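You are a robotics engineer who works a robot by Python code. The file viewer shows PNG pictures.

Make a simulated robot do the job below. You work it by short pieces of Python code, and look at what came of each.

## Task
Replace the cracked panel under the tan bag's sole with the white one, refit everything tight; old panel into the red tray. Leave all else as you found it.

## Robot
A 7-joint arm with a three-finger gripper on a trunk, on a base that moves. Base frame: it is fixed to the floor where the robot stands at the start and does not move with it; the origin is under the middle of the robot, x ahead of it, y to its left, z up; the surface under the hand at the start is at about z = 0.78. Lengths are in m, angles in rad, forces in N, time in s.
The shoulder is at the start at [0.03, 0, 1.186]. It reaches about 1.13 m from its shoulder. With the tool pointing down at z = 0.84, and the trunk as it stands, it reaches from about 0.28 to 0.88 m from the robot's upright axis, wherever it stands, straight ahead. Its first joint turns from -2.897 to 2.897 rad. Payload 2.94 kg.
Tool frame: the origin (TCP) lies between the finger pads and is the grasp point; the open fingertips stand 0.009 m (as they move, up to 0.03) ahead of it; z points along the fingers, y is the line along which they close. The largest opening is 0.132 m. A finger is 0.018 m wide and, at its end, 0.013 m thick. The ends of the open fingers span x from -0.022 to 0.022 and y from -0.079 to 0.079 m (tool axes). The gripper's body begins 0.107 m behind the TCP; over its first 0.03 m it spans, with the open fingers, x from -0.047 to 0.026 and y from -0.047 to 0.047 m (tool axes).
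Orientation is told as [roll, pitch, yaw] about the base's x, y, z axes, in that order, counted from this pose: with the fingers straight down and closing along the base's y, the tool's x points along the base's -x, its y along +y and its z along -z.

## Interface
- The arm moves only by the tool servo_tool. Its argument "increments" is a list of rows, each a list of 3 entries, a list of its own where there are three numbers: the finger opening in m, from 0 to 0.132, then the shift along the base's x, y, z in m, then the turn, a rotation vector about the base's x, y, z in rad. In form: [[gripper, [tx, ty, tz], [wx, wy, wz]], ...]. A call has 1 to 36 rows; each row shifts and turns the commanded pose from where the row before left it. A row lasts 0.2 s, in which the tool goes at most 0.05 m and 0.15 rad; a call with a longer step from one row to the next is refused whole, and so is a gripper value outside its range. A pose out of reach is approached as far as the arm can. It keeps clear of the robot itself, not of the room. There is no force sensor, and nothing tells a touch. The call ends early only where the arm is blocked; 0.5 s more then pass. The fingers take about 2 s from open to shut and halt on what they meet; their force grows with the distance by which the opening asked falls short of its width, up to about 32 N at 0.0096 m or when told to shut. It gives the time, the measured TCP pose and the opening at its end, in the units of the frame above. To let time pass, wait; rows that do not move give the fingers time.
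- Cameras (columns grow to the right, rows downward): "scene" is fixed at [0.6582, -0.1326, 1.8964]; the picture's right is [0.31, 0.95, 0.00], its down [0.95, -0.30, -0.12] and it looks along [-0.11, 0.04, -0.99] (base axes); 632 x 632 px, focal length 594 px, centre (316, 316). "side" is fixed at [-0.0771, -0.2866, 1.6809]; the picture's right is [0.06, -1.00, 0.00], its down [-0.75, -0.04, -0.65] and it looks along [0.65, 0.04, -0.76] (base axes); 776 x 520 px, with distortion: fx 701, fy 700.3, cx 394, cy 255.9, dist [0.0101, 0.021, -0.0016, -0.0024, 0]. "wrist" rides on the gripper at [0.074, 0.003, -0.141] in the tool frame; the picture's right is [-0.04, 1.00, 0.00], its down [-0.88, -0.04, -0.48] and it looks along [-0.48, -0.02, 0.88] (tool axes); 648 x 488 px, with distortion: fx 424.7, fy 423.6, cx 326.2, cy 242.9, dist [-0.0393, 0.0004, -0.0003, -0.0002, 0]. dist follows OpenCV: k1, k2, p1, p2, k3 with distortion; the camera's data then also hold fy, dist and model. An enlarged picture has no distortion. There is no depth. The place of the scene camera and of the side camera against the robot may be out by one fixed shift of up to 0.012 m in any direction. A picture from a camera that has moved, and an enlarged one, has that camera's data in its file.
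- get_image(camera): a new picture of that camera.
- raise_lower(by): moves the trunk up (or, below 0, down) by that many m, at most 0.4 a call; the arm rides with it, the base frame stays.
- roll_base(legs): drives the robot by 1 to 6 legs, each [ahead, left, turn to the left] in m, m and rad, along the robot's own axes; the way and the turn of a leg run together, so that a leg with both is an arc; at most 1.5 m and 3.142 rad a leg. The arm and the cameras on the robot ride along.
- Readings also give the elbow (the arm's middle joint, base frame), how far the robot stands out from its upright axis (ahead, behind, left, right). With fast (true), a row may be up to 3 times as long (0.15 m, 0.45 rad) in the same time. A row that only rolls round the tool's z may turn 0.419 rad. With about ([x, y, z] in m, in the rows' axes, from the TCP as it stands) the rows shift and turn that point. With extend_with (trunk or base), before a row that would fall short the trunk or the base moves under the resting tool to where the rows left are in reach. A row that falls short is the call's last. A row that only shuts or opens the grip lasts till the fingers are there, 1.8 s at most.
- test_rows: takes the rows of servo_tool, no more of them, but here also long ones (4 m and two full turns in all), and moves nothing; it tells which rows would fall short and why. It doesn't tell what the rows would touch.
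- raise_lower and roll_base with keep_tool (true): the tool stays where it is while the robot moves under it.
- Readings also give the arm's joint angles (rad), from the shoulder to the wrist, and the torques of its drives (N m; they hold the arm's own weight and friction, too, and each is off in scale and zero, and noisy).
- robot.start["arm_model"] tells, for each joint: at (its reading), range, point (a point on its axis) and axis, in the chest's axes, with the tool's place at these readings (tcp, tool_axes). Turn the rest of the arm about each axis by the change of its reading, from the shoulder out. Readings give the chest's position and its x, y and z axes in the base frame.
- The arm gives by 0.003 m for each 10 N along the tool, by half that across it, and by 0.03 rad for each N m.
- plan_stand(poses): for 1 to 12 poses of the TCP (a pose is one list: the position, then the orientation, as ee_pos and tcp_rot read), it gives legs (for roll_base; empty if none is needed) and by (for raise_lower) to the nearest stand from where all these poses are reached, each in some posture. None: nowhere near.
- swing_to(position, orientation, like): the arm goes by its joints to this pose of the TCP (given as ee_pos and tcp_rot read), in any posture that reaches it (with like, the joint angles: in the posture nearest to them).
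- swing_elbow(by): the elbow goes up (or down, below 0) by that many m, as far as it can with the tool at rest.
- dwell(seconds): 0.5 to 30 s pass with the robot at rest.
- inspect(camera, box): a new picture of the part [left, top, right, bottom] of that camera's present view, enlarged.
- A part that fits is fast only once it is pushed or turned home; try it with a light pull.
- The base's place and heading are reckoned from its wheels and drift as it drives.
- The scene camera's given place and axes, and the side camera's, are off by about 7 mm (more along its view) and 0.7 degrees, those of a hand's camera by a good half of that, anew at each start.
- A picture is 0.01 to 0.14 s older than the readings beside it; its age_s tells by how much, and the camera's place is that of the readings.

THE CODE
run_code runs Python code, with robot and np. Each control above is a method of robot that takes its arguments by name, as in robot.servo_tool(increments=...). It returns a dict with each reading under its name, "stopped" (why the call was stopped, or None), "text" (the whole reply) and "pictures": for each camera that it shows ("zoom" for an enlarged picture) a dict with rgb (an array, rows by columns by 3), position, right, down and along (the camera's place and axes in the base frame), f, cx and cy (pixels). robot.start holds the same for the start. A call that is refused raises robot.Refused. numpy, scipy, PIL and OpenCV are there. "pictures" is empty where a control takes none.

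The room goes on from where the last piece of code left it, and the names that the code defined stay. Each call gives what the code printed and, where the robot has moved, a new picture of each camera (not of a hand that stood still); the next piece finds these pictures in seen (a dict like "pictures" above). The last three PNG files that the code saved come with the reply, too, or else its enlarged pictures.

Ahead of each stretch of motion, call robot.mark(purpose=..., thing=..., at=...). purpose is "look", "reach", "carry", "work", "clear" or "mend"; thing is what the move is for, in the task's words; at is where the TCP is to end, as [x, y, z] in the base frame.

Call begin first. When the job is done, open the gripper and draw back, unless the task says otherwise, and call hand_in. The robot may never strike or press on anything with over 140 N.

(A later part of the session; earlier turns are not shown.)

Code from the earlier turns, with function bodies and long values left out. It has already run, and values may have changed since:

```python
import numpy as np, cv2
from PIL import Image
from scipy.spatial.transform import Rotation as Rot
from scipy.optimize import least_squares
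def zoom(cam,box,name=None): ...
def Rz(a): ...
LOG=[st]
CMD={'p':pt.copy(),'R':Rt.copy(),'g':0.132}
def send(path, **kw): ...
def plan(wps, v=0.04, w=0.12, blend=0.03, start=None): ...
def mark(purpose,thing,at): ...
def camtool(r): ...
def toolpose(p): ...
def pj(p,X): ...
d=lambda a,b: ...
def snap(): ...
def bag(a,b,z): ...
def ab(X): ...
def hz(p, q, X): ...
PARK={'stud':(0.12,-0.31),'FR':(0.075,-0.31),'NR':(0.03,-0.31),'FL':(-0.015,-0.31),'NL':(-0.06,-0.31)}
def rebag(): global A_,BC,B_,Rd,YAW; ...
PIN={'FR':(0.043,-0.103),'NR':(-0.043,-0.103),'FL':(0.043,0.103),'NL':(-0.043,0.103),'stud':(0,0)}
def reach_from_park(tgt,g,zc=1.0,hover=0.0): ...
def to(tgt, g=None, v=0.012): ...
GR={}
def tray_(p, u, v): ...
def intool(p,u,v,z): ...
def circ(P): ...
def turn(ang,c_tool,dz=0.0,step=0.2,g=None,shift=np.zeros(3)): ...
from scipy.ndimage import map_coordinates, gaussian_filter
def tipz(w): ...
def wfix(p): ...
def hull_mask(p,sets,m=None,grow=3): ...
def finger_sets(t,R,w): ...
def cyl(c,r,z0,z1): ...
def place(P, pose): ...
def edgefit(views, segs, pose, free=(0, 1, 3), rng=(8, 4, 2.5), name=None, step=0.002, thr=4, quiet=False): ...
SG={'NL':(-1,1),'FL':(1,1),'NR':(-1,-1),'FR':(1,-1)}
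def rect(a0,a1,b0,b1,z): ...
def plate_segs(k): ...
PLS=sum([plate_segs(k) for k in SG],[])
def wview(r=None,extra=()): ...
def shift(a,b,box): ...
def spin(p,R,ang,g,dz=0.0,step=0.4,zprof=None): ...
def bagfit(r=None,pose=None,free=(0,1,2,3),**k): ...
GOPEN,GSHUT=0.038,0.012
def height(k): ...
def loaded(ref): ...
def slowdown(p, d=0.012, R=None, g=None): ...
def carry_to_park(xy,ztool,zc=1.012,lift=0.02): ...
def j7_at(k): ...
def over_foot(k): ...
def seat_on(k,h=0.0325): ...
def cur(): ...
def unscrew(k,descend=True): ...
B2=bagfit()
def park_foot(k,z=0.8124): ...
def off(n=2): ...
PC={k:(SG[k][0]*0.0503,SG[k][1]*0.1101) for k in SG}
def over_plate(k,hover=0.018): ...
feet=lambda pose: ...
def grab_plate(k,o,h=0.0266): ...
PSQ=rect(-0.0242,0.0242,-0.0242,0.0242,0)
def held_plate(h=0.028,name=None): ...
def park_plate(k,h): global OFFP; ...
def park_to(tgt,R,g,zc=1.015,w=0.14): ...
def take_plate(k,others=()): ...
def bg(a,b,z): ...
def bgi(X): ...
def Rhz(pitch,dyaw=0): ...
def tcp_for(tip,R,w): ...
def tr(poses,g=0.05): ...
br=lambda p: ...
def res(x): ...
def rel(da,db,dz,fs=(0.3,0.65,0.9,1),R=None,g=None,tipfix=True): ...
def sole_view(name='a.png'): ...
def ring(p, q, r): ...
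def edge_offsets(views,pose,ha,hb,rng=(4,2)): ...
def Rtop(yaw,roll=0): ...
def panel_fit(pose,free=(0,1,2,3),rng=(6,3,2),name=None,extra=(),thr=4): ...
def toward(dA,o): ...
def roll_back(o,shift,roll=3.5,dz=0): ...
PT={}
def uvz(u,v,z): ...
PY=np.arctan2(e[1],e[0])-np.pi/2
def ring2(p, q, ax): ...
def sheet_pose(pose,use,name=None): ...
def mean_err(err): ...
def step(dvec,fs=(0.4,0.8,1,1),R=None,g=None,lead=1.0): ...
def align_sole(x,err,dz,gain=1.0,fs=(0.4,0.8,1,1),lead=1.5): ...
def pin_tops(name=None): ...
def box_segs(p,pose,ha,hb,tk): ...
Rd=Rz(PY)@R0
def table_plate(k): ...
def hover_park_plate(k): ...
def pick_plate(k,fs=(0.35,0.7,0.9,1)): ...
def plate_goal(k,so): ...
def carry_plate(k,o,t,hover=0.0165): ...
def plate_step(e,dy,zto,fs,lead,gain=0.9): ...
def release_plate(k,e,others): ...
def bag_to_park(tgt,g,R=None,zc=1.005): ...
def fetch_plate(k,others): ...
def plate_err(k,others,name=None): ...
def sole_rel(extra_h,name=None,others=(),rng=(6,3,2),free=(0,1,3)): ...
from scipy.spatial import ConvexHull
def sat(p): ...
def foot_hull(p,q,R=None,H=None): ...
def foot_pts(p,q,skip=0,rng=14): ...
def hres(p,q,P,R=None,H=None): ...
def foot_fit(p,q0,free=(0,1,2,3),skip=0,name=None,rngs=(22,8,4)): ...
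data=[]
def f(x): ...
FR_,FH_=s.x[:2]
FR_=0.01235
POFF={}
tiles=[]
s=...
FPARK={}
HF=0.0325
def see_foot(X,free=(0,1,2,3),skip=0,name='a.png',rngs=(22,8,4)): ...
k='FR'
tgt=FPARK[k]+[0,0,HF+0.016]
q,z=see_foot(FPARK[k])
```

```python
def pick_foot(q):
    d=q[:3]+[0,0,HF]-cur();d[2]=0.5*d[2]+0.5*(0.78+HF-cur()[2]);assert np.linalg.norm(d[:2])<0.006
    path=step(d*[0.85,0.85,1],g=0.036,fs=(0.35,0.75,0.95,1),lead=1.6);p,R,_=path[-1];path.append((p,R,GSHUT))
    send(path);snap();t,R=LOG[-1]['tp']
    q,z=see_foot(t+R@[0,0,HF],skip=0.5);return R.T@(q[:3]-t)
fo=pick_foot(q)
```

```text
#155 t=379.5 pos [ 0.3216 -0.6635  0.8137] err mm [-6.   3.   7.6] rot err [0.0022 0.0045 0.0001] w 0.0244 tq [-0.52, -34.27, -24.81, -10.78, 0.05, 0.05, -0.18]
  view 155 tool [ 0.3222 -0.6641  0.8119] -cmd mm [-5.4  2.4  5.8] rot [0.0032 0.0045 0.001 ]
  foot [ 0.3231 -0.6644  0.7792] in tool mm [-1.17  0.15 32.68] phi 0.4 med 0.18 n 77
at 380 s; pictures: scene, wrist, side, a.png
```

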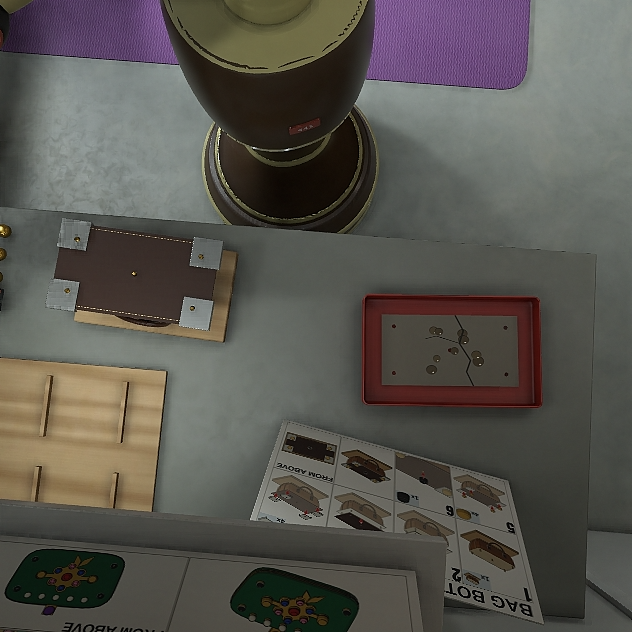

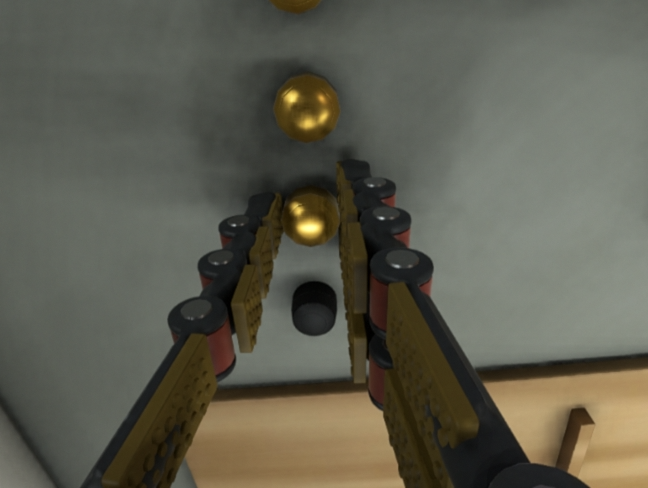

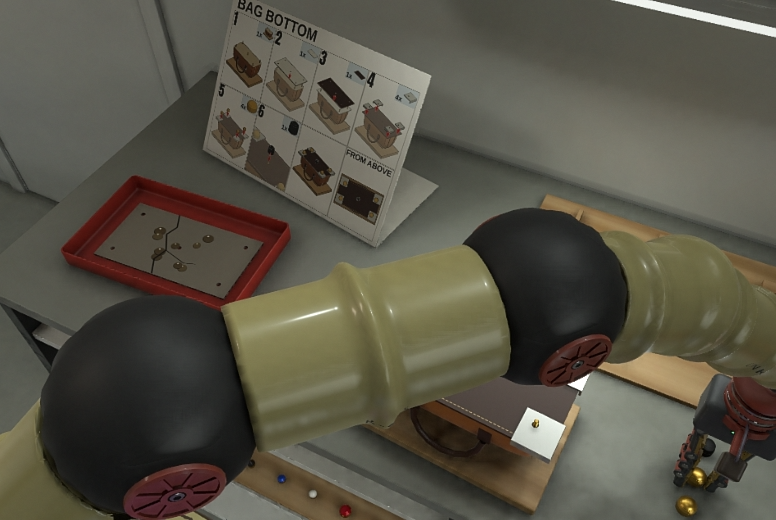

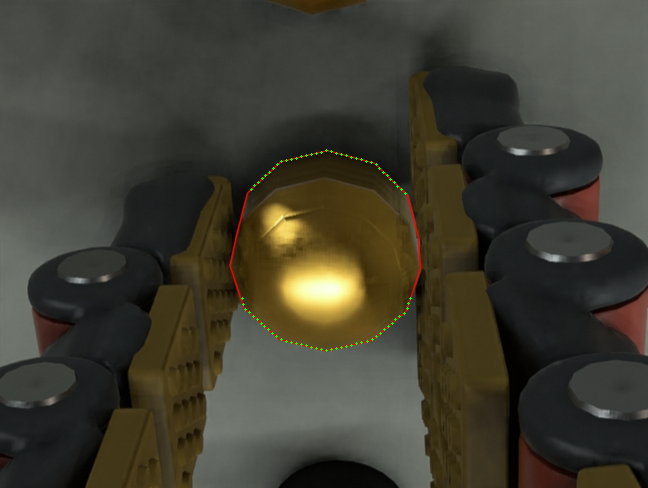

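```python
PLPOSE={k:np.r_[place((*PC[k],0),B2)[0],PY] for k in SG}
def carry_foot(k,fo,hover=0.0065):
    ang=2.76+j7_at(k);R1=Rz(ang)@Rd;ang+=Rot.from_matrix(Rd@CMD['R'].T).as_rotvec()[2]
    pin=PT[k].copy();pin[2]=0.934
    tgt=pin+[0,0,hover]-R1@fo;mark('carry','gold foot',tgt-[0,0,hover+0.0056])
    path=park_to(tgt-off()-[0.0005,-0.0005,0.0005],ang,GSHUT,zc=1.005);path.append(path[-1]);send(path);snap()
def plate_fit(k,name=None,fq=None):
    t,R=LOG[-1]['tp'];c=t+R@[0,0,HF] if fq is None else fq
    ex=[cyl(c,0.0142,c[2]-0.0005,c[2]+0.012)]
    return edgefit([wview(None,ex)],PSQ,PLPOSE[k],free=(0,1,2,3),rng=(7,3,2),step=0.001,name=name)
def foot_err(k,fo=None,held=True,name='c.png'):
    t,R=LOG[-1]['tp'];q,z=see_foot(t+R@(np.array([0,0,HF]) if fo is None else fo),skip=0.5 if held else 0,rngs=(10,5,3))
    o=plate_fit(k,name,q[:3]);pin=place((*POFF[k],0),o)[0];e=q[:3]-pin
    print('  foot - pin foot mm',np.round(e*1e3,2),' tool over plate',round((t[2]-o[2])*1e3,2),' pin-tool',np.round((pin-t)[:2]*1e3,2),'J7',LOG[-1]['joint angles'][6])
    return e,R.T@(q[:3]-t),pin
print(j7_at('FR'),PT['FR'],PLPOSE['FR'])
carry_foot(k,fo);e,fo,pin=foot_err(k,fo)
```

```text
-0.4479532041717168 [ 0.3902 -0.4701  0.9339] [ 0.3936 -0.4799  0.9254 -0.4631]
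Traceback (most recent call last):
  File "code110", line 17, in <module>
    carry_foot(k,fo);e,fo,pin=foot_err(k,fo)
    ~~~~~~~~~~^^^^^^
  File "code110", line 6, in carry_foot
    path=park_to(tgt-off()-[0.0005,-0.0005,0.0005],ang,GSHUT,zc=1.005);path.append(path[-1]);send(path);snap()
                                                                                             ~~~~^^^^^^
  File "code11", line 12, in send
    out=robot.servo_tool(increments=rows,**kw)
Refused: row 3 steps farther than a row can; nothing moved
at 380 s; pictures: scene, wrist, side
```

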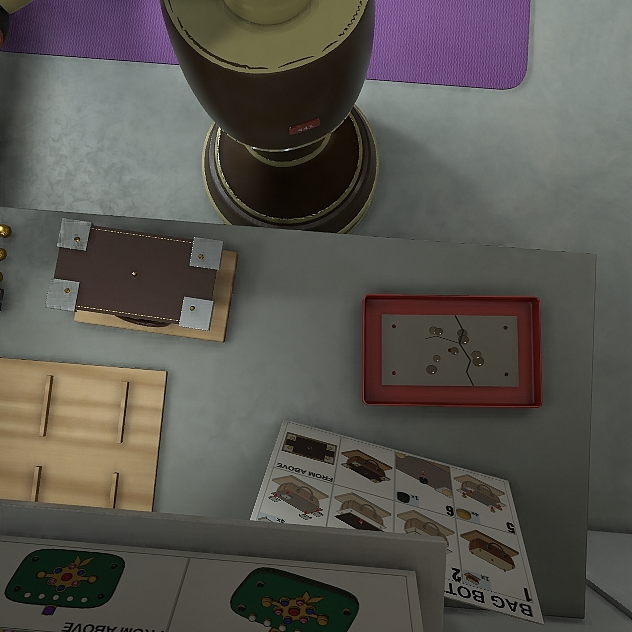

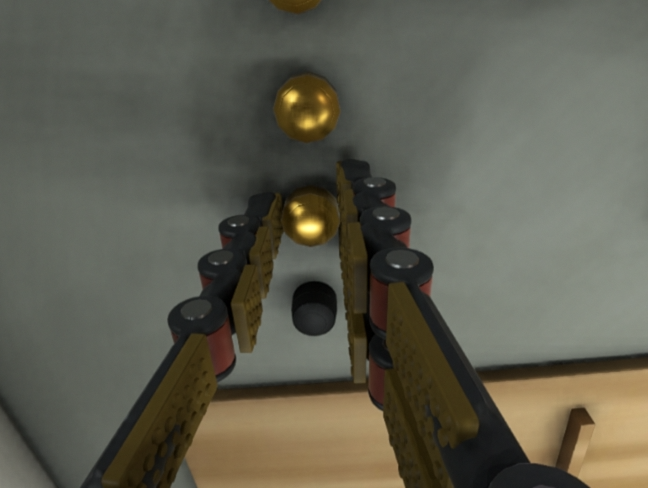

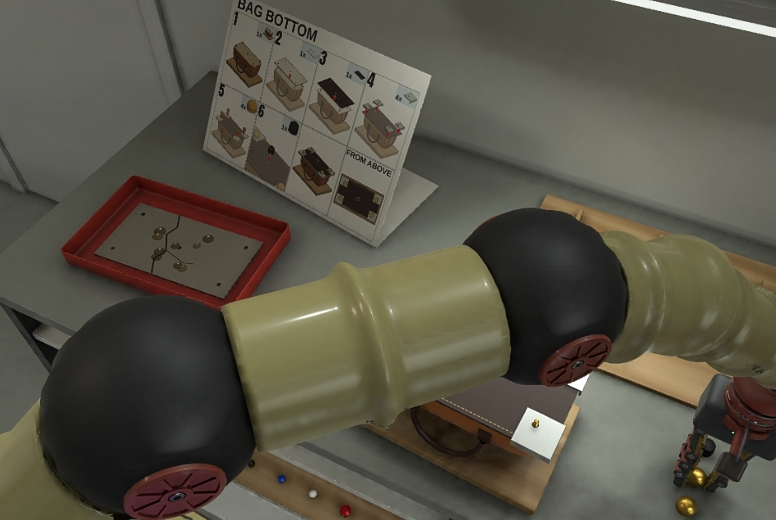

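```python
def park_to(tgt,a,g,zc=1.005):
    p=CMD['p'].copy();up=p+[0,0,0.06];u=(tgt-p)*[1,1,0];u/=np.linalg.norm(u)
    way=p+u*0.015;way[2]=zc-0.035;way2=p+u*0.05;way2[2]=zc;mid=tgt.copy();mid[2]=max(zc,tgt[2]);v=0.042
    while True:
        path=plan([(up,None,g),(way,None,g),(way2,None,g),(mid,None,g),(tgt,None,g)],v=v,blend=0.022)
        n=len(path)
        if abs(a)/(n-2.0)<0.145: break
        v*=0.97
    s=np.clip((np.arange(n)+1-1.5)/(n-2.0),0,1)
    return [(q,Rz(a*t)@CMD['R'],g) for (q,_,_),t in zip(path,s)]
carry_foot(k,fo);e,fo,pin=foot_err(k,fo)
```

```text
#156 t=383.8 pos [ 0.3896 -0.4727  0.9745] err mm [-5.4  0.4  7.9] rot err [ 0.0018 -0.0026 -0.002 ] w 0.0244 tq [-1.42, -24.19, -24.14, -11.6, -0.09, 0.13, -0.21]
  view 156 tool [ 0.3902 -0.4719  0.9739] -cmd mm [-4.8  1.2  7.2] rot [-0.0001 -0.0022 -0.0021]
  foot [ 0.3898 -0.4703  0.9399] in tool mm [-1.67  0.1  33.97] phi 13.1 med 0.5 n 77
  fit [ 0.3947 -0.4804  0.9229] deg [-26.83] n 89 inl 88 med 0.05
  foot - pin foot mm [-1.96 -0.25 16.95]  tool over plate 50.92  pin-tool [1.49 1.82] J7 -2.775
at 384 s; pictures: scene, wrist, side, a.png, c.png
```

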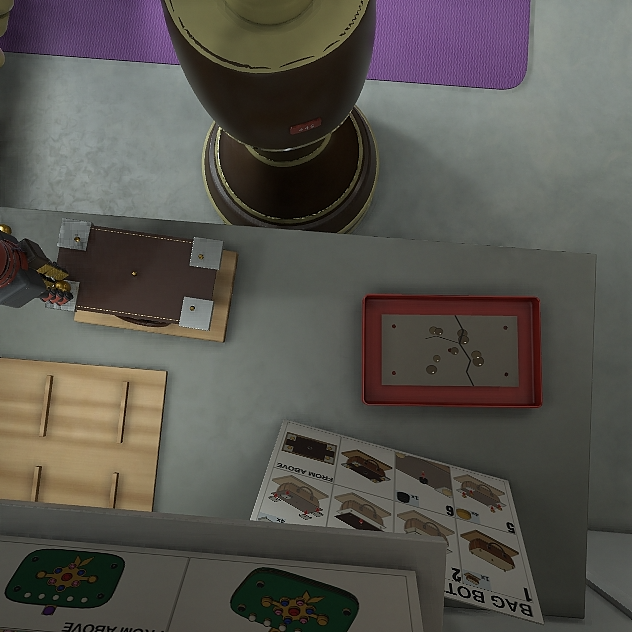

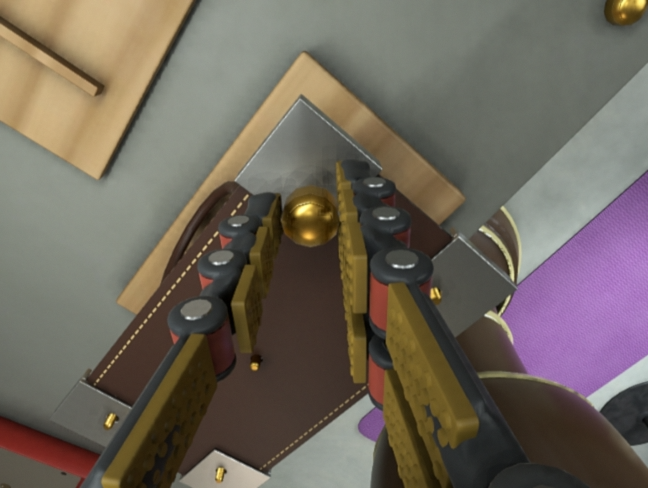

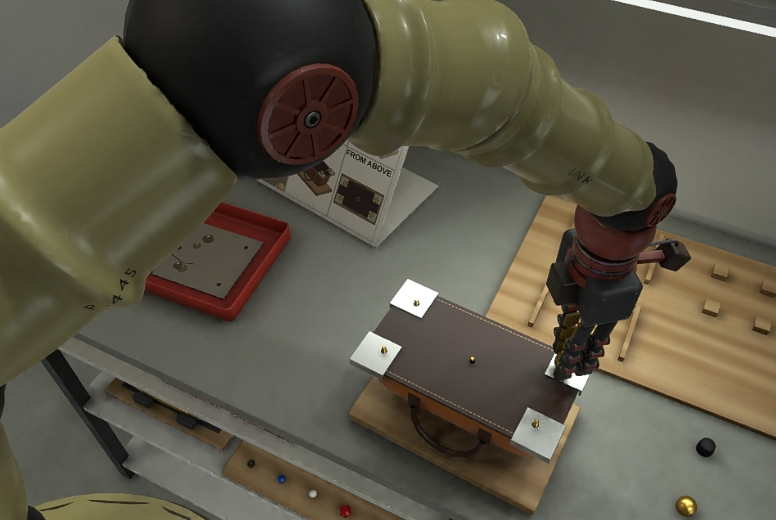

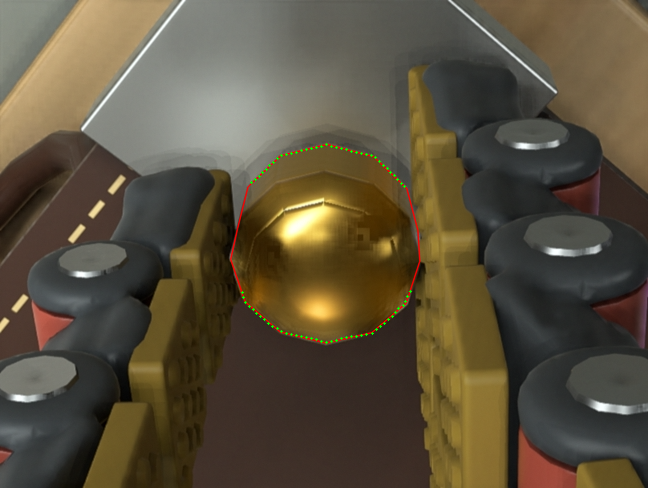

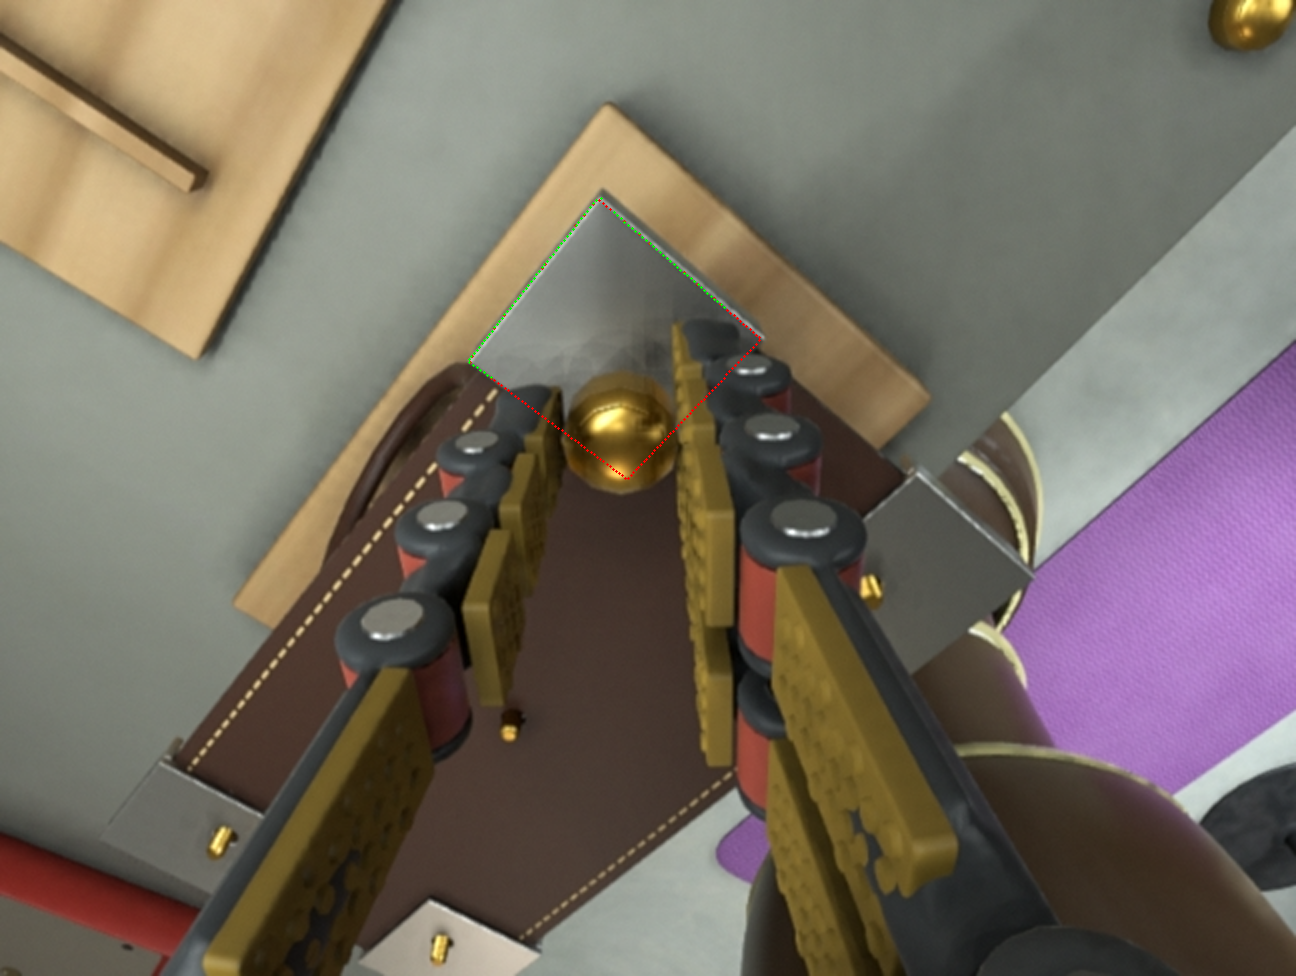

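```python
def plate_fit(k,name=None,fq=None,free=(0,1,3),z=0.9254):
    r=LOG[-1];t,R=r['tp'];c=fq
    u=pj(wfix(r['pictures']['wrist']),PLPOSE[k][:3])[0];x0,y0=int(u[0]-120),max(0,int(u[1]-90))
    p=wfix(zoom('wrist',[x0,y0,x0+240,y0+180]))
    ex=[cyl(c,0.0135,c[2]-0.0003,c[2]+0.011)]
    m=hull_mask(p,finger_sets(t,R,r['gripper_width'])+ex);o=PLPOSE[k].copy();o[2]=z
    return edgefit([(p,m)],PSQ,o,free=free,rng=(14,6,4),step=0.0007,name=name,thr=2.5)
def pins_check(skipk=None):
    # the visible pin tops against the model: returns the bag's shift as seen from this view
    r=LOG[-1];t,R=r['tp'];p0,m=wview(r);tiles=[]
    for j in ('NL','FL','NR','FR','C'):
        if j==skipk: continue
        u=pj(p0,PT[j])[0]
        if not(15<u[0]<633 and 10<u[1]<478): continue
        x0=int(np.clip(u[0]-54,0,540));y0=int(np.clip(u[1]-40,0,407));p=wfix(zoom('wrist',[x0,y0,x0+108,y0+81]));c=pj(p,PT[j])[0]
        im=np.ascontiguousarray(p['rgb']).copy()
        for a in np.linspace(0,6.28,20): v=pj(p,PT[j]+0.00215*np.array([np.cos(a),np.sin(a),0]))[0];cv2.circle(im,(int(v[0]),int(v[1])),1,(0,255,0),-1)
        im=np.pad(im,((100,100),(100,100),(0,0)));tiles.append(im[int(c[1]):int(c[1])+200,int(c[0]):int(c[0])+200])
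    Image.fromarray(np.hstack(tiles)).resize((len(tiles)*400,400)).save('b.png')
fo=np.array([-0.00117,0.00015,0.0327])
def foot_err(k,fo=None,held=True,name='c.png',zfree=False):
    t,R=LOG[-1]['tp'];q,z=see_foot(t+R@(np.array([0,0,HF]) if fo is None else fo),free=(0,1,2,3) if zfree else (0,1,3),skip=0.5 if held else 0,rngs=(10,5,3))
    o=plate_fit(k,name,q[:3]);pin=place((*POFF[k],0),o)[0];e=q[:3]-pin
    print('  foot - pin foot mm',np.round(e*1e3,2),' tool over plate',round((t[2]-o[2])*1e3,2),' pin-tool',np.round((pin-t)[:2]*1e3,2),'J7',LOG[-1]['joint angles'][6],'pin',np.round(pin,4))
    return e,R.T@(q[:3]-t),pin
e,fo,pin=foot_err(k,fo);pins_check(k)
```

```text
foot [ 0.3898 -0.4708  0.9412] in tool mm [-1.16  0.17 32.7 ] phi 13.0 med 0.46 n 73
  fit [ 0.3942 -0.4814  0.9254] deg [-26.68] n 136 inl 136 med 0.02
  foot - pin foot mm [-1.41  0.24 15.75]  tool over plate 48.45  pin-tool [1.   0.83] J7 -2.775 pin [ 0.3912 -0.4711  0.9254]
at 384 s; pictures: a.png, c.png, b.png
```

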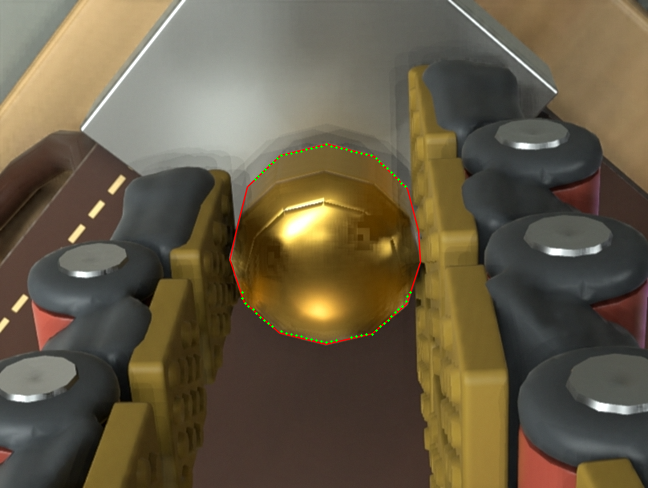

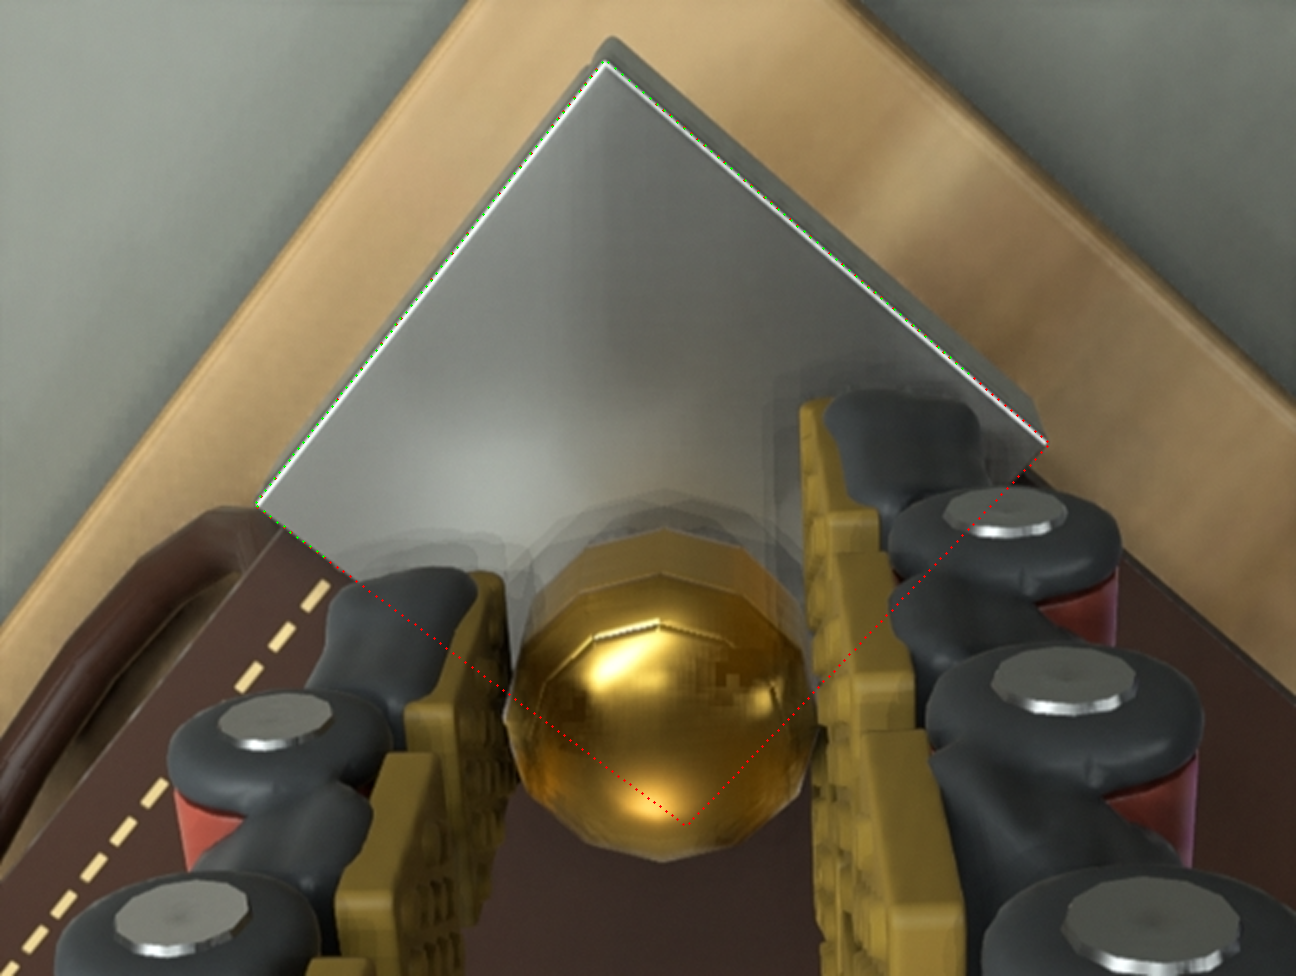

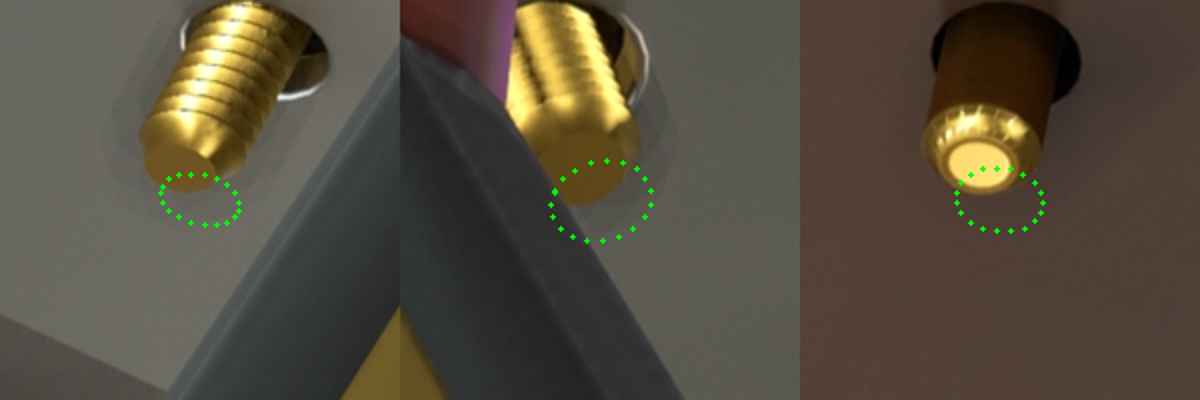

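```python
def foot_step(e,zto,fs,lead,gain=0.8):
    send(step([-gain*e[0],-gain*e[1],zto-e[2]],fs=fs,lead=lead));snap()
ref=sum(LOG[-1]['joint torques'][1:4])
foot_step(e,0.0096,(0.15,0.5,0.85,1),7)
e,fo,pin=foot_err(k,fo,name=None);print(loaded(ref))
```

```text
#157 t=385.0 pos [ 0.3919 -0.472   0.9669] err mm [-4.2  1.3  6.4] rot err [ 0.0008 -0.0029 -0.002 ] w 0.0244 tq [-0.92, -25.44, -23.64, -11.24, -0.02, -0.02, -0.18]
  view 157 tool [ 0.3921 -0.4715  0.9676] -cmd mm [-4.   1.8  7.2] rot [ 0.0011 -0.0032 -0.0028]
  foot [ 0.3918 -0.4704  0.9349] in tool mm [-1.19  0.12 32.7 ] phi 13.0 med 0.43 n 77
  fit [ 0.3946 -0.4816  0.9254] deg [-26.62] n 129 inl 122 med 0.03
  foot - pin foot mm [0.21 0.93 9.52]  tool over plate 42.22  pin-tool [-0.54  0.21] J7 -2.772 pin [ 0.3916 -0.4713  0.9254]
-0.39000000000000057
at 385 s; pictures: scene, wrist, side, a.png
```

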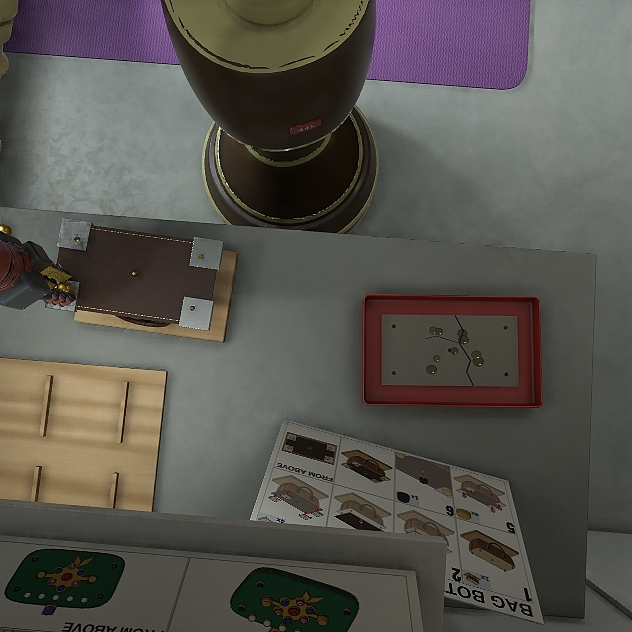

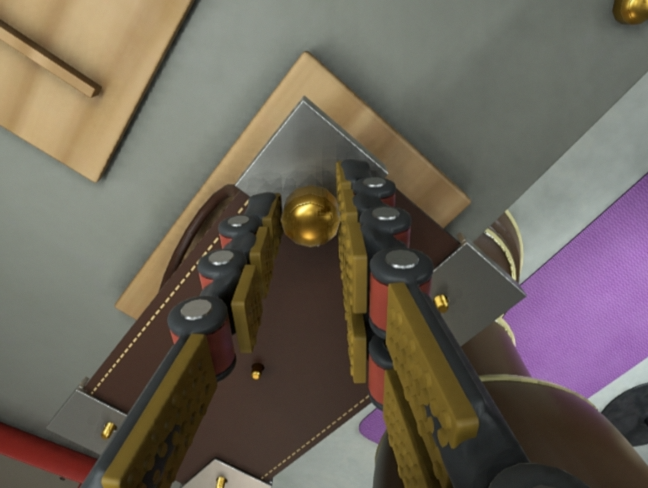

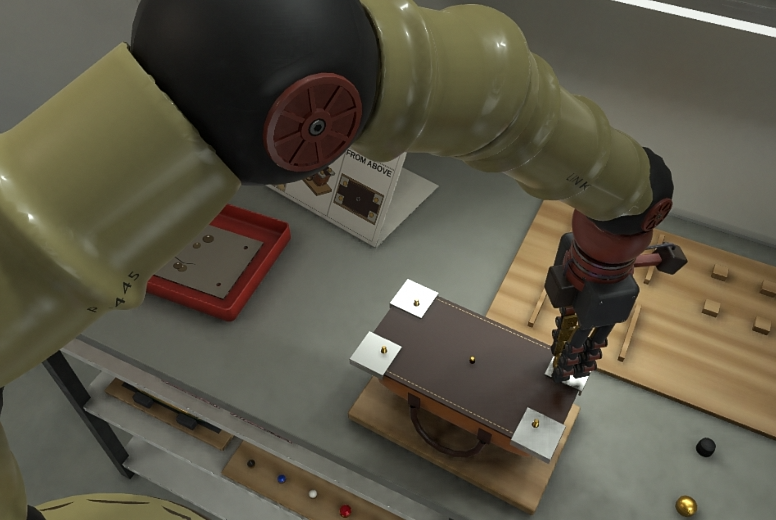

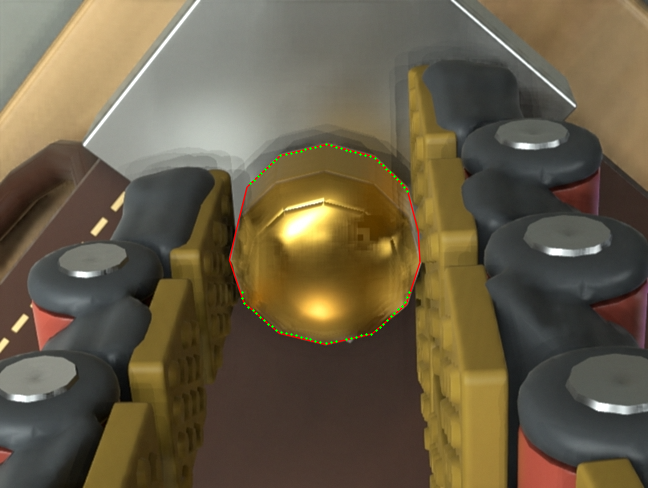

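```python
foot_step(e,0.0016,(0.04,0.25,0.6,0.9,1),25)
e,fo,pin=foot_err(k,fo,name='c.png');print(loaded(ref))
```

```text
#158 t=386.0 pos [ 0.3919 -0.4729  0.9616] err mm [-4.1  1.2  9.1] rot err [-0.0005 -0.0054  0.    ] w 0.0244 tq [-0.83, -21.55, -20.53, -9.48, -0.22, 0.36, -0.18]
  view 158 tool [ 0.3909 -0.4727  0.9602] -cmd mm [-5.1  1.3  7.7] rot [-0.0002 -0.0031 -0.0021]
  foot [ 0.3905 -0.4718  0.9275] in tool mm [-0.95  0.15 32.7 ] phi 13.4 med 0.35 n 78
  fit [ 0.3932 -0.4823  0.9254] deg [-26.73] n 131 inl 119 med 0.03
  foot - pin foot mm [0.33 0.1  2.13]  tool over plate 34.83  pin-tool [-0.63  0.76] J7 -2.773 pin [ 0.3902 -0.472   0.9254]
8.369999999999997
at 386 s; pictures: scene, wrist, side, a.png, c.png
```

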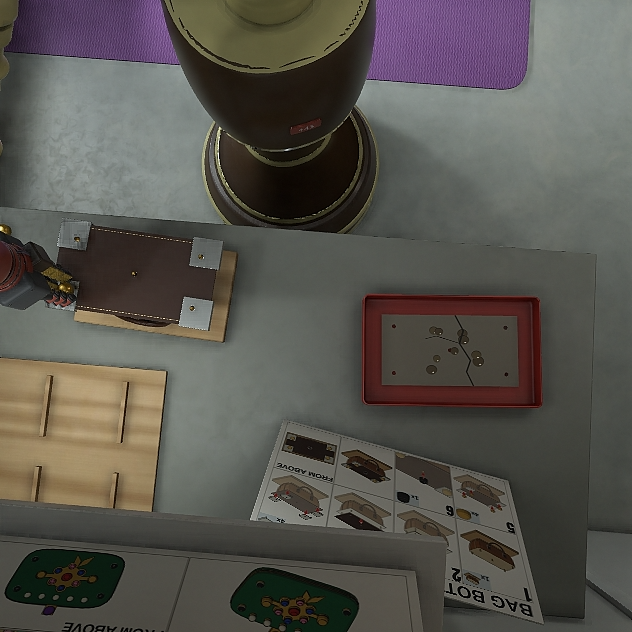

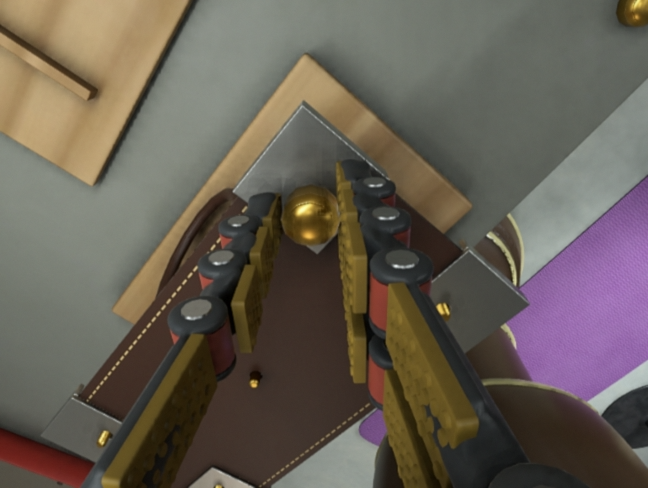

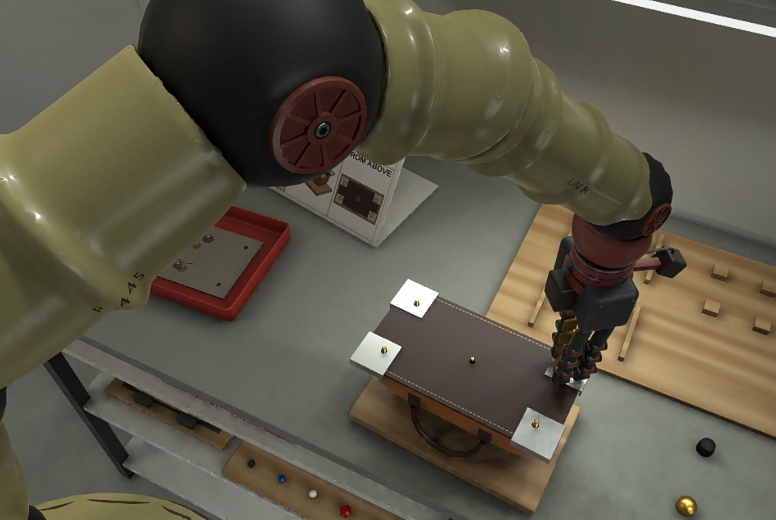

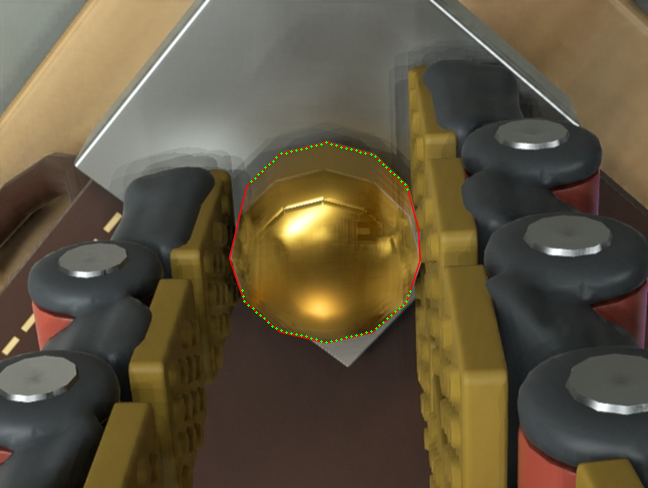

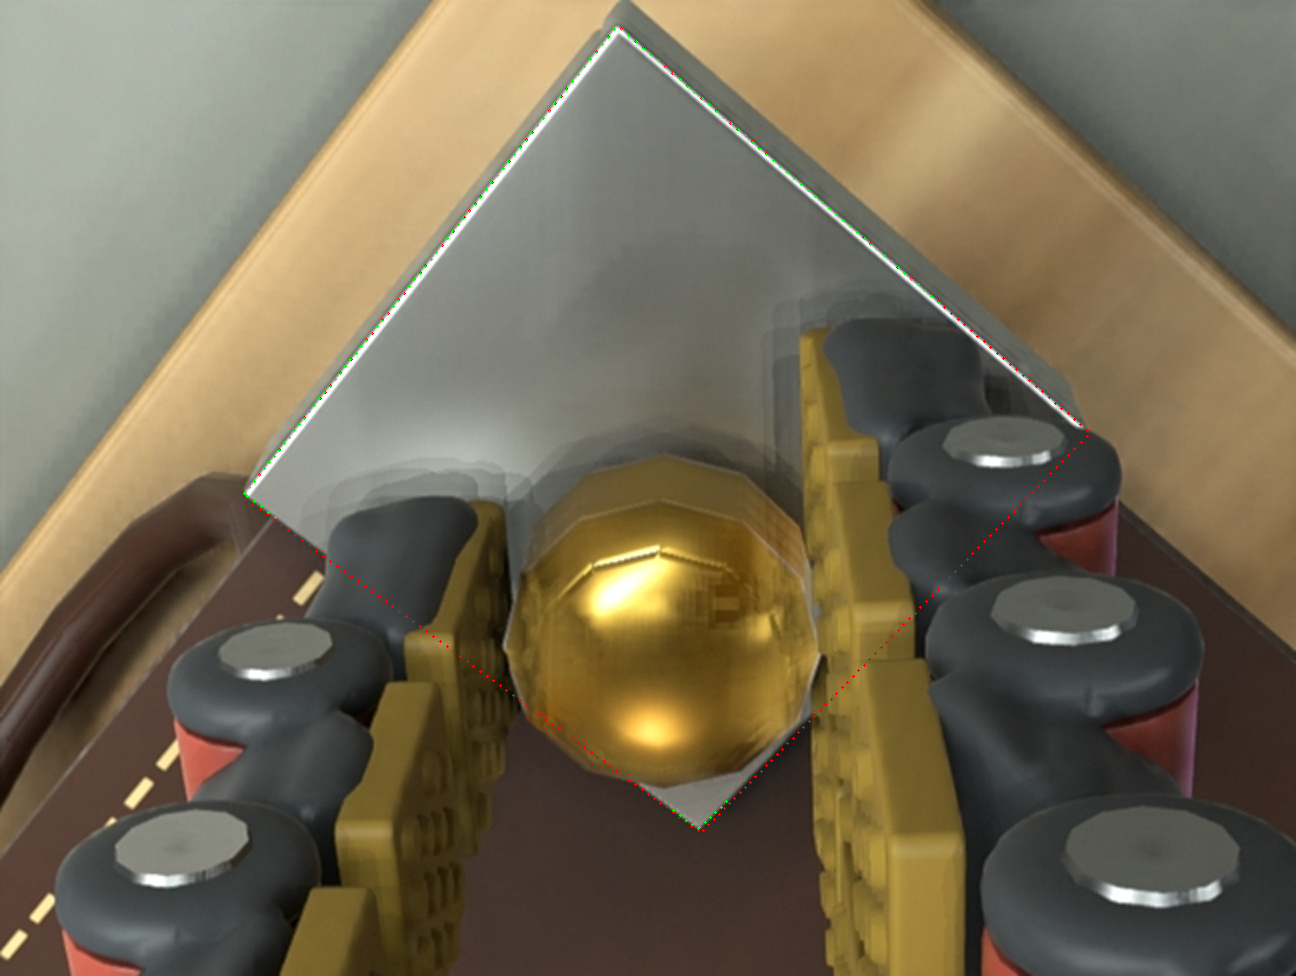

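```python
def spin_about(p,R,ang,g,c_tool,dz=0.0,step=0.4):
    n=int(np.ceil(abs(ang)/step+1));sp=np.ones(n)
    if n>=3: sp[0]=sp[-1]=0.5
    s=np.cumsum(sp)/sp.sum();c=np.r_[c_tool[:2],0];C=p+R@c
    return [(C-Rz(ang*t)@R@c+[0,0,dz*t],Rz(ang*t)@R,g) for t in s]
mark('work','gold foot',cur()-[0,0,0.003])
R_start=CMD['R'].copy()
path=spin_about(CMD['p'],CMD['R'],-np.radians(315),GSHUT,fo,dz=-0.0005)
try: send(path);snap();e,fo2,pin=foot_err(k,fo,name='c.png');print(loaded(ref))
except robot.Refused as ex: print(ex)
```

```text
#159 t=389.5 pos [ 0.3918 -0.4712  0.9601] err mm [-4.7  2.3  8.1] rot err [ 0.0077  0.0015 -0.0014] w 0.0241 tq [-0.13, -22.96, -24.26, -9.72, -0.45, -0.21, -0.2]
  view 159 tool [ 0.3921 -0.471   0.9601] -cmd mm [-4.4  2.5  8.1] rot [ 0.0055 -0.0003 -0.0026]
  foot [ 0.3916 -0.4709  0.9274] in tool mm [-0.38  0.3  32.7 ] phi 0.5 med 0.33 n 77
  fit [ 0.3945 -0.4811  0.9254] deg [-26.81] n 124 inl 121 med 0.05
  foot - pin foot mm [ 0.07 -0.1   2.  ]  tool over plate 34.7  pin-tool [-0.54  0.21] J7 2.724 pin [ 0.3916 -0.4708  0.9254]
2.990000000000002
at 389 s; pictures: scene, wrist, side, a.png, c.png
```

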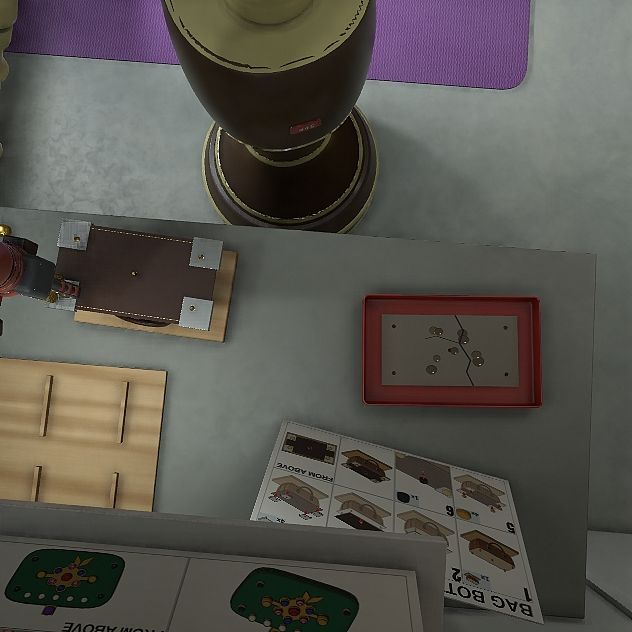

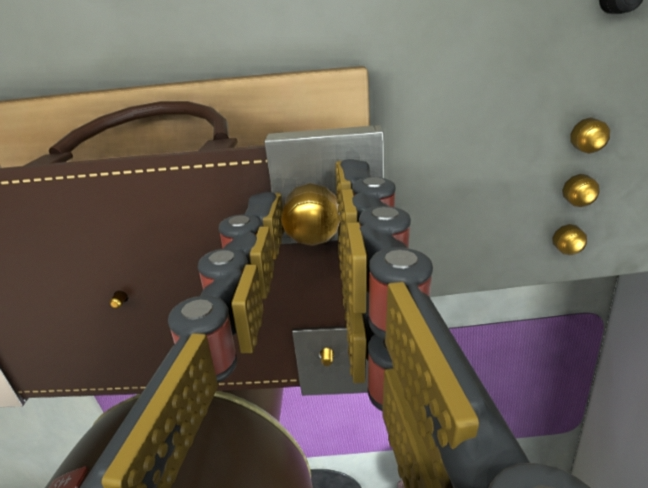

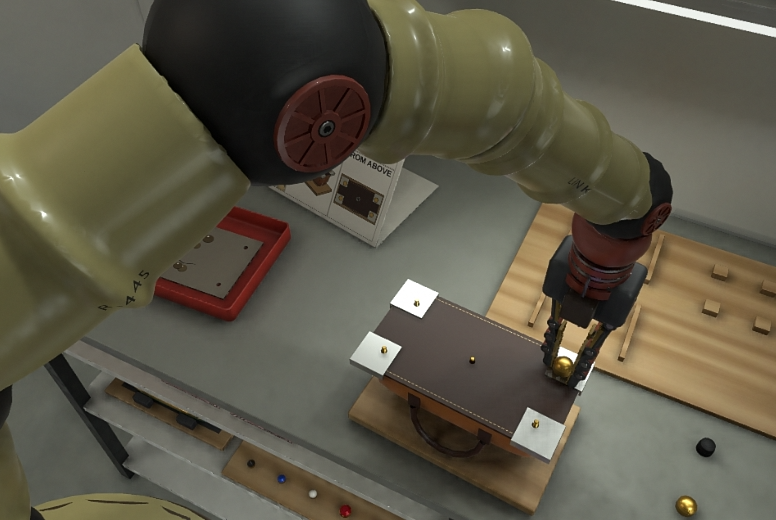

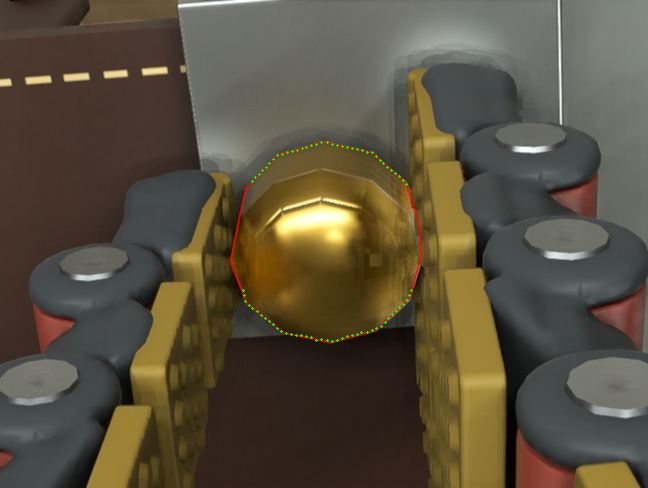

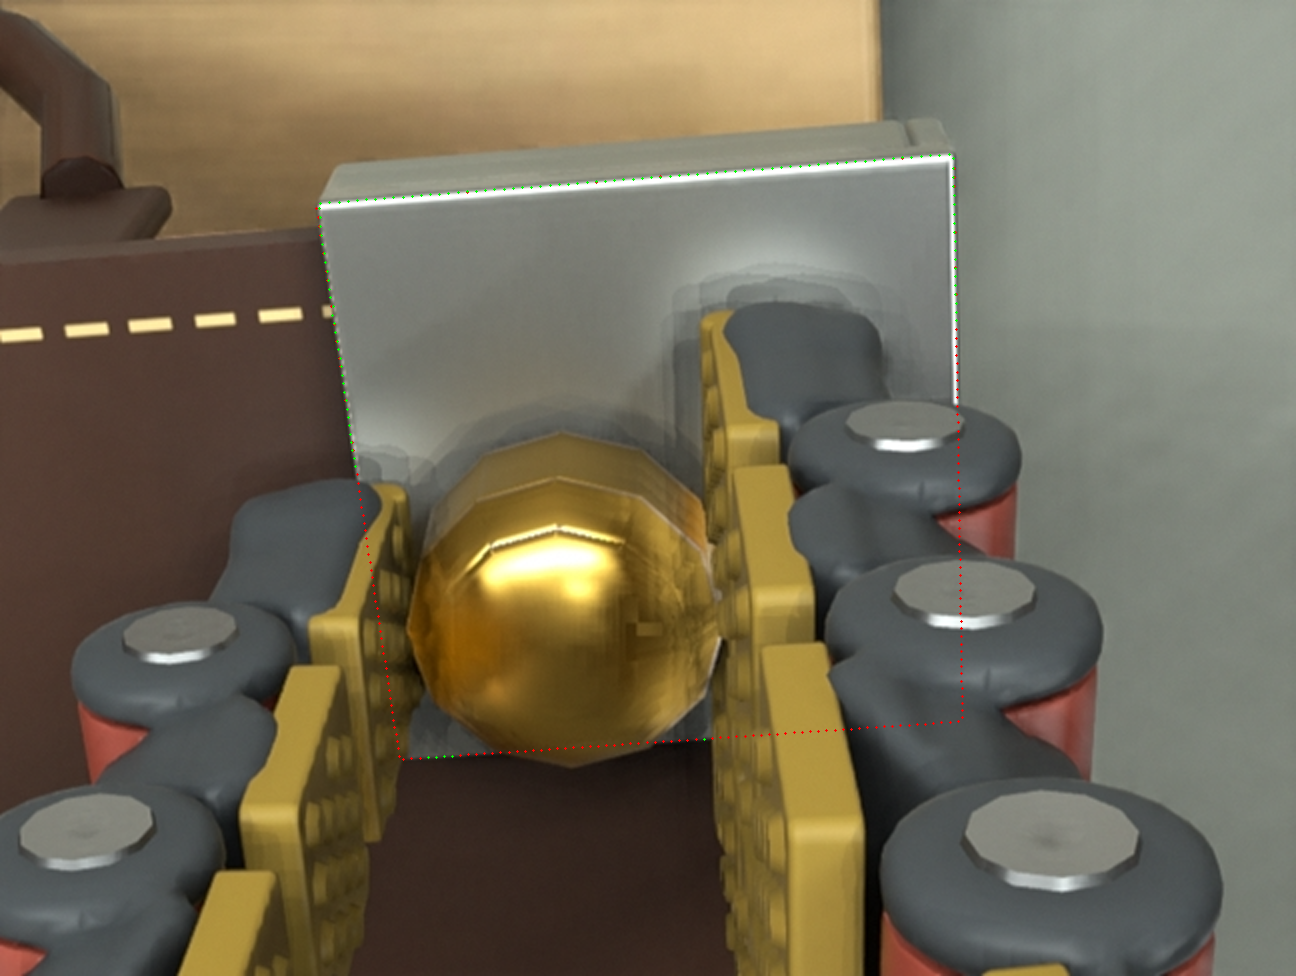

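```python
def restroke(ang=315,back=315,shift=np.zeros(3),dz=None):
    p=CMD['p'].copy();R=CMD['R']
    path=[(p,R,GOPEN)];b=spin(p,R,np.radians(back),GOPEN)
    path+=[(q+shift*min(1,(i+1)/4),Q,g) for i,(q,Q,g) in enumerate(b)]
    p,R,_=path[-1];path+=[(p,R,GSHUT)]+spin(p,R,-np.radians(ang),GSHUT,dz=-0.001*ang/360 if dz is None else dz)
    r=send(path);snap();return r
sh=np.r_[(pin-cur())[:2]*0.8,0.0005]
restroke(shift=sh);e,fo2,pin=foot_err(k,fo2,name=None);print(loaded(ref))
if abs(LOG[-1]['joint torques'][6]+0.2)<0.15:
    restroke(shift=np.r_[(pin-cur())[:2]*0.5,0]);e,fo2,pin=foot_err(k,fo2,name='c.png');print(loaded(ref))
```

```text
#160 t=397.9 pos [ 0.3913 -0.4716  0.9594] err mm [-4.7  1.7  7.7] rot err [ 0.0116 -0.0019 -0.0014] w 0.0241 tq [0.89, -23.72, -23.71, -12.24, -0.89, -1.09, -0.21]
  view 160 tool [ 0.3913 -0.4708  0.9593] -cmd mm [-4.8  2.5  7.6] rot [ 0.0104 -0.0005 -0.0006]
  foot [ 0.391  -0.4707  0.9266] in tool mm [-0.18  0.31 32.7 ] phi 15.8 med 0.2 n 78
  fit [ 0.394  -0.4809  0.9254] deg [-26.68] n 126 inl 118 med 0.08
  foot - pin foot mm [-0.01 -0.08  1.18]  tool over plate 33.88  pin-tool [-0.28  0.24] J7 2.719 pin [ 0.391  -0.4706  0.9254]
0.259999999999998
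#161 t=407.0 pos [ 0.3911 -0.472   0.9562] err mm [-4.8  1.2  5.4] rot err [ 0.0064  0.0033 -0.0034] w 0.0246 tq [0.99, -23.86, -22.52, -10.2, -0.62, 0.13, -0.16]
  view 161 tool [ 0.3919 -0.4724  0.9565] -cmd mm [-4.   0.8  5.8] rot [ 0.0075  0.0006 -0.003 ]
  foot [ 0.3909 -0.4718  0.9238] in tool mm [-1.01  0.22 32.7 ] phi 3.3 med 0.45 n 79
  fit [ 0.3943 -0.4825  0.9254] deg [-26.85] n 124 inl 102 med 0.09
  foot - pin foot mm [-0.46  0.37 -1.56]  tool over plate 31.13  pin-tool [-0.54  0.18] J7 2.723 pin [ 0.3914 -0.4722  0.9254]
3.3500000000000014
at 407 s; pictures: scene, wrist, side, a.png, c.png
```

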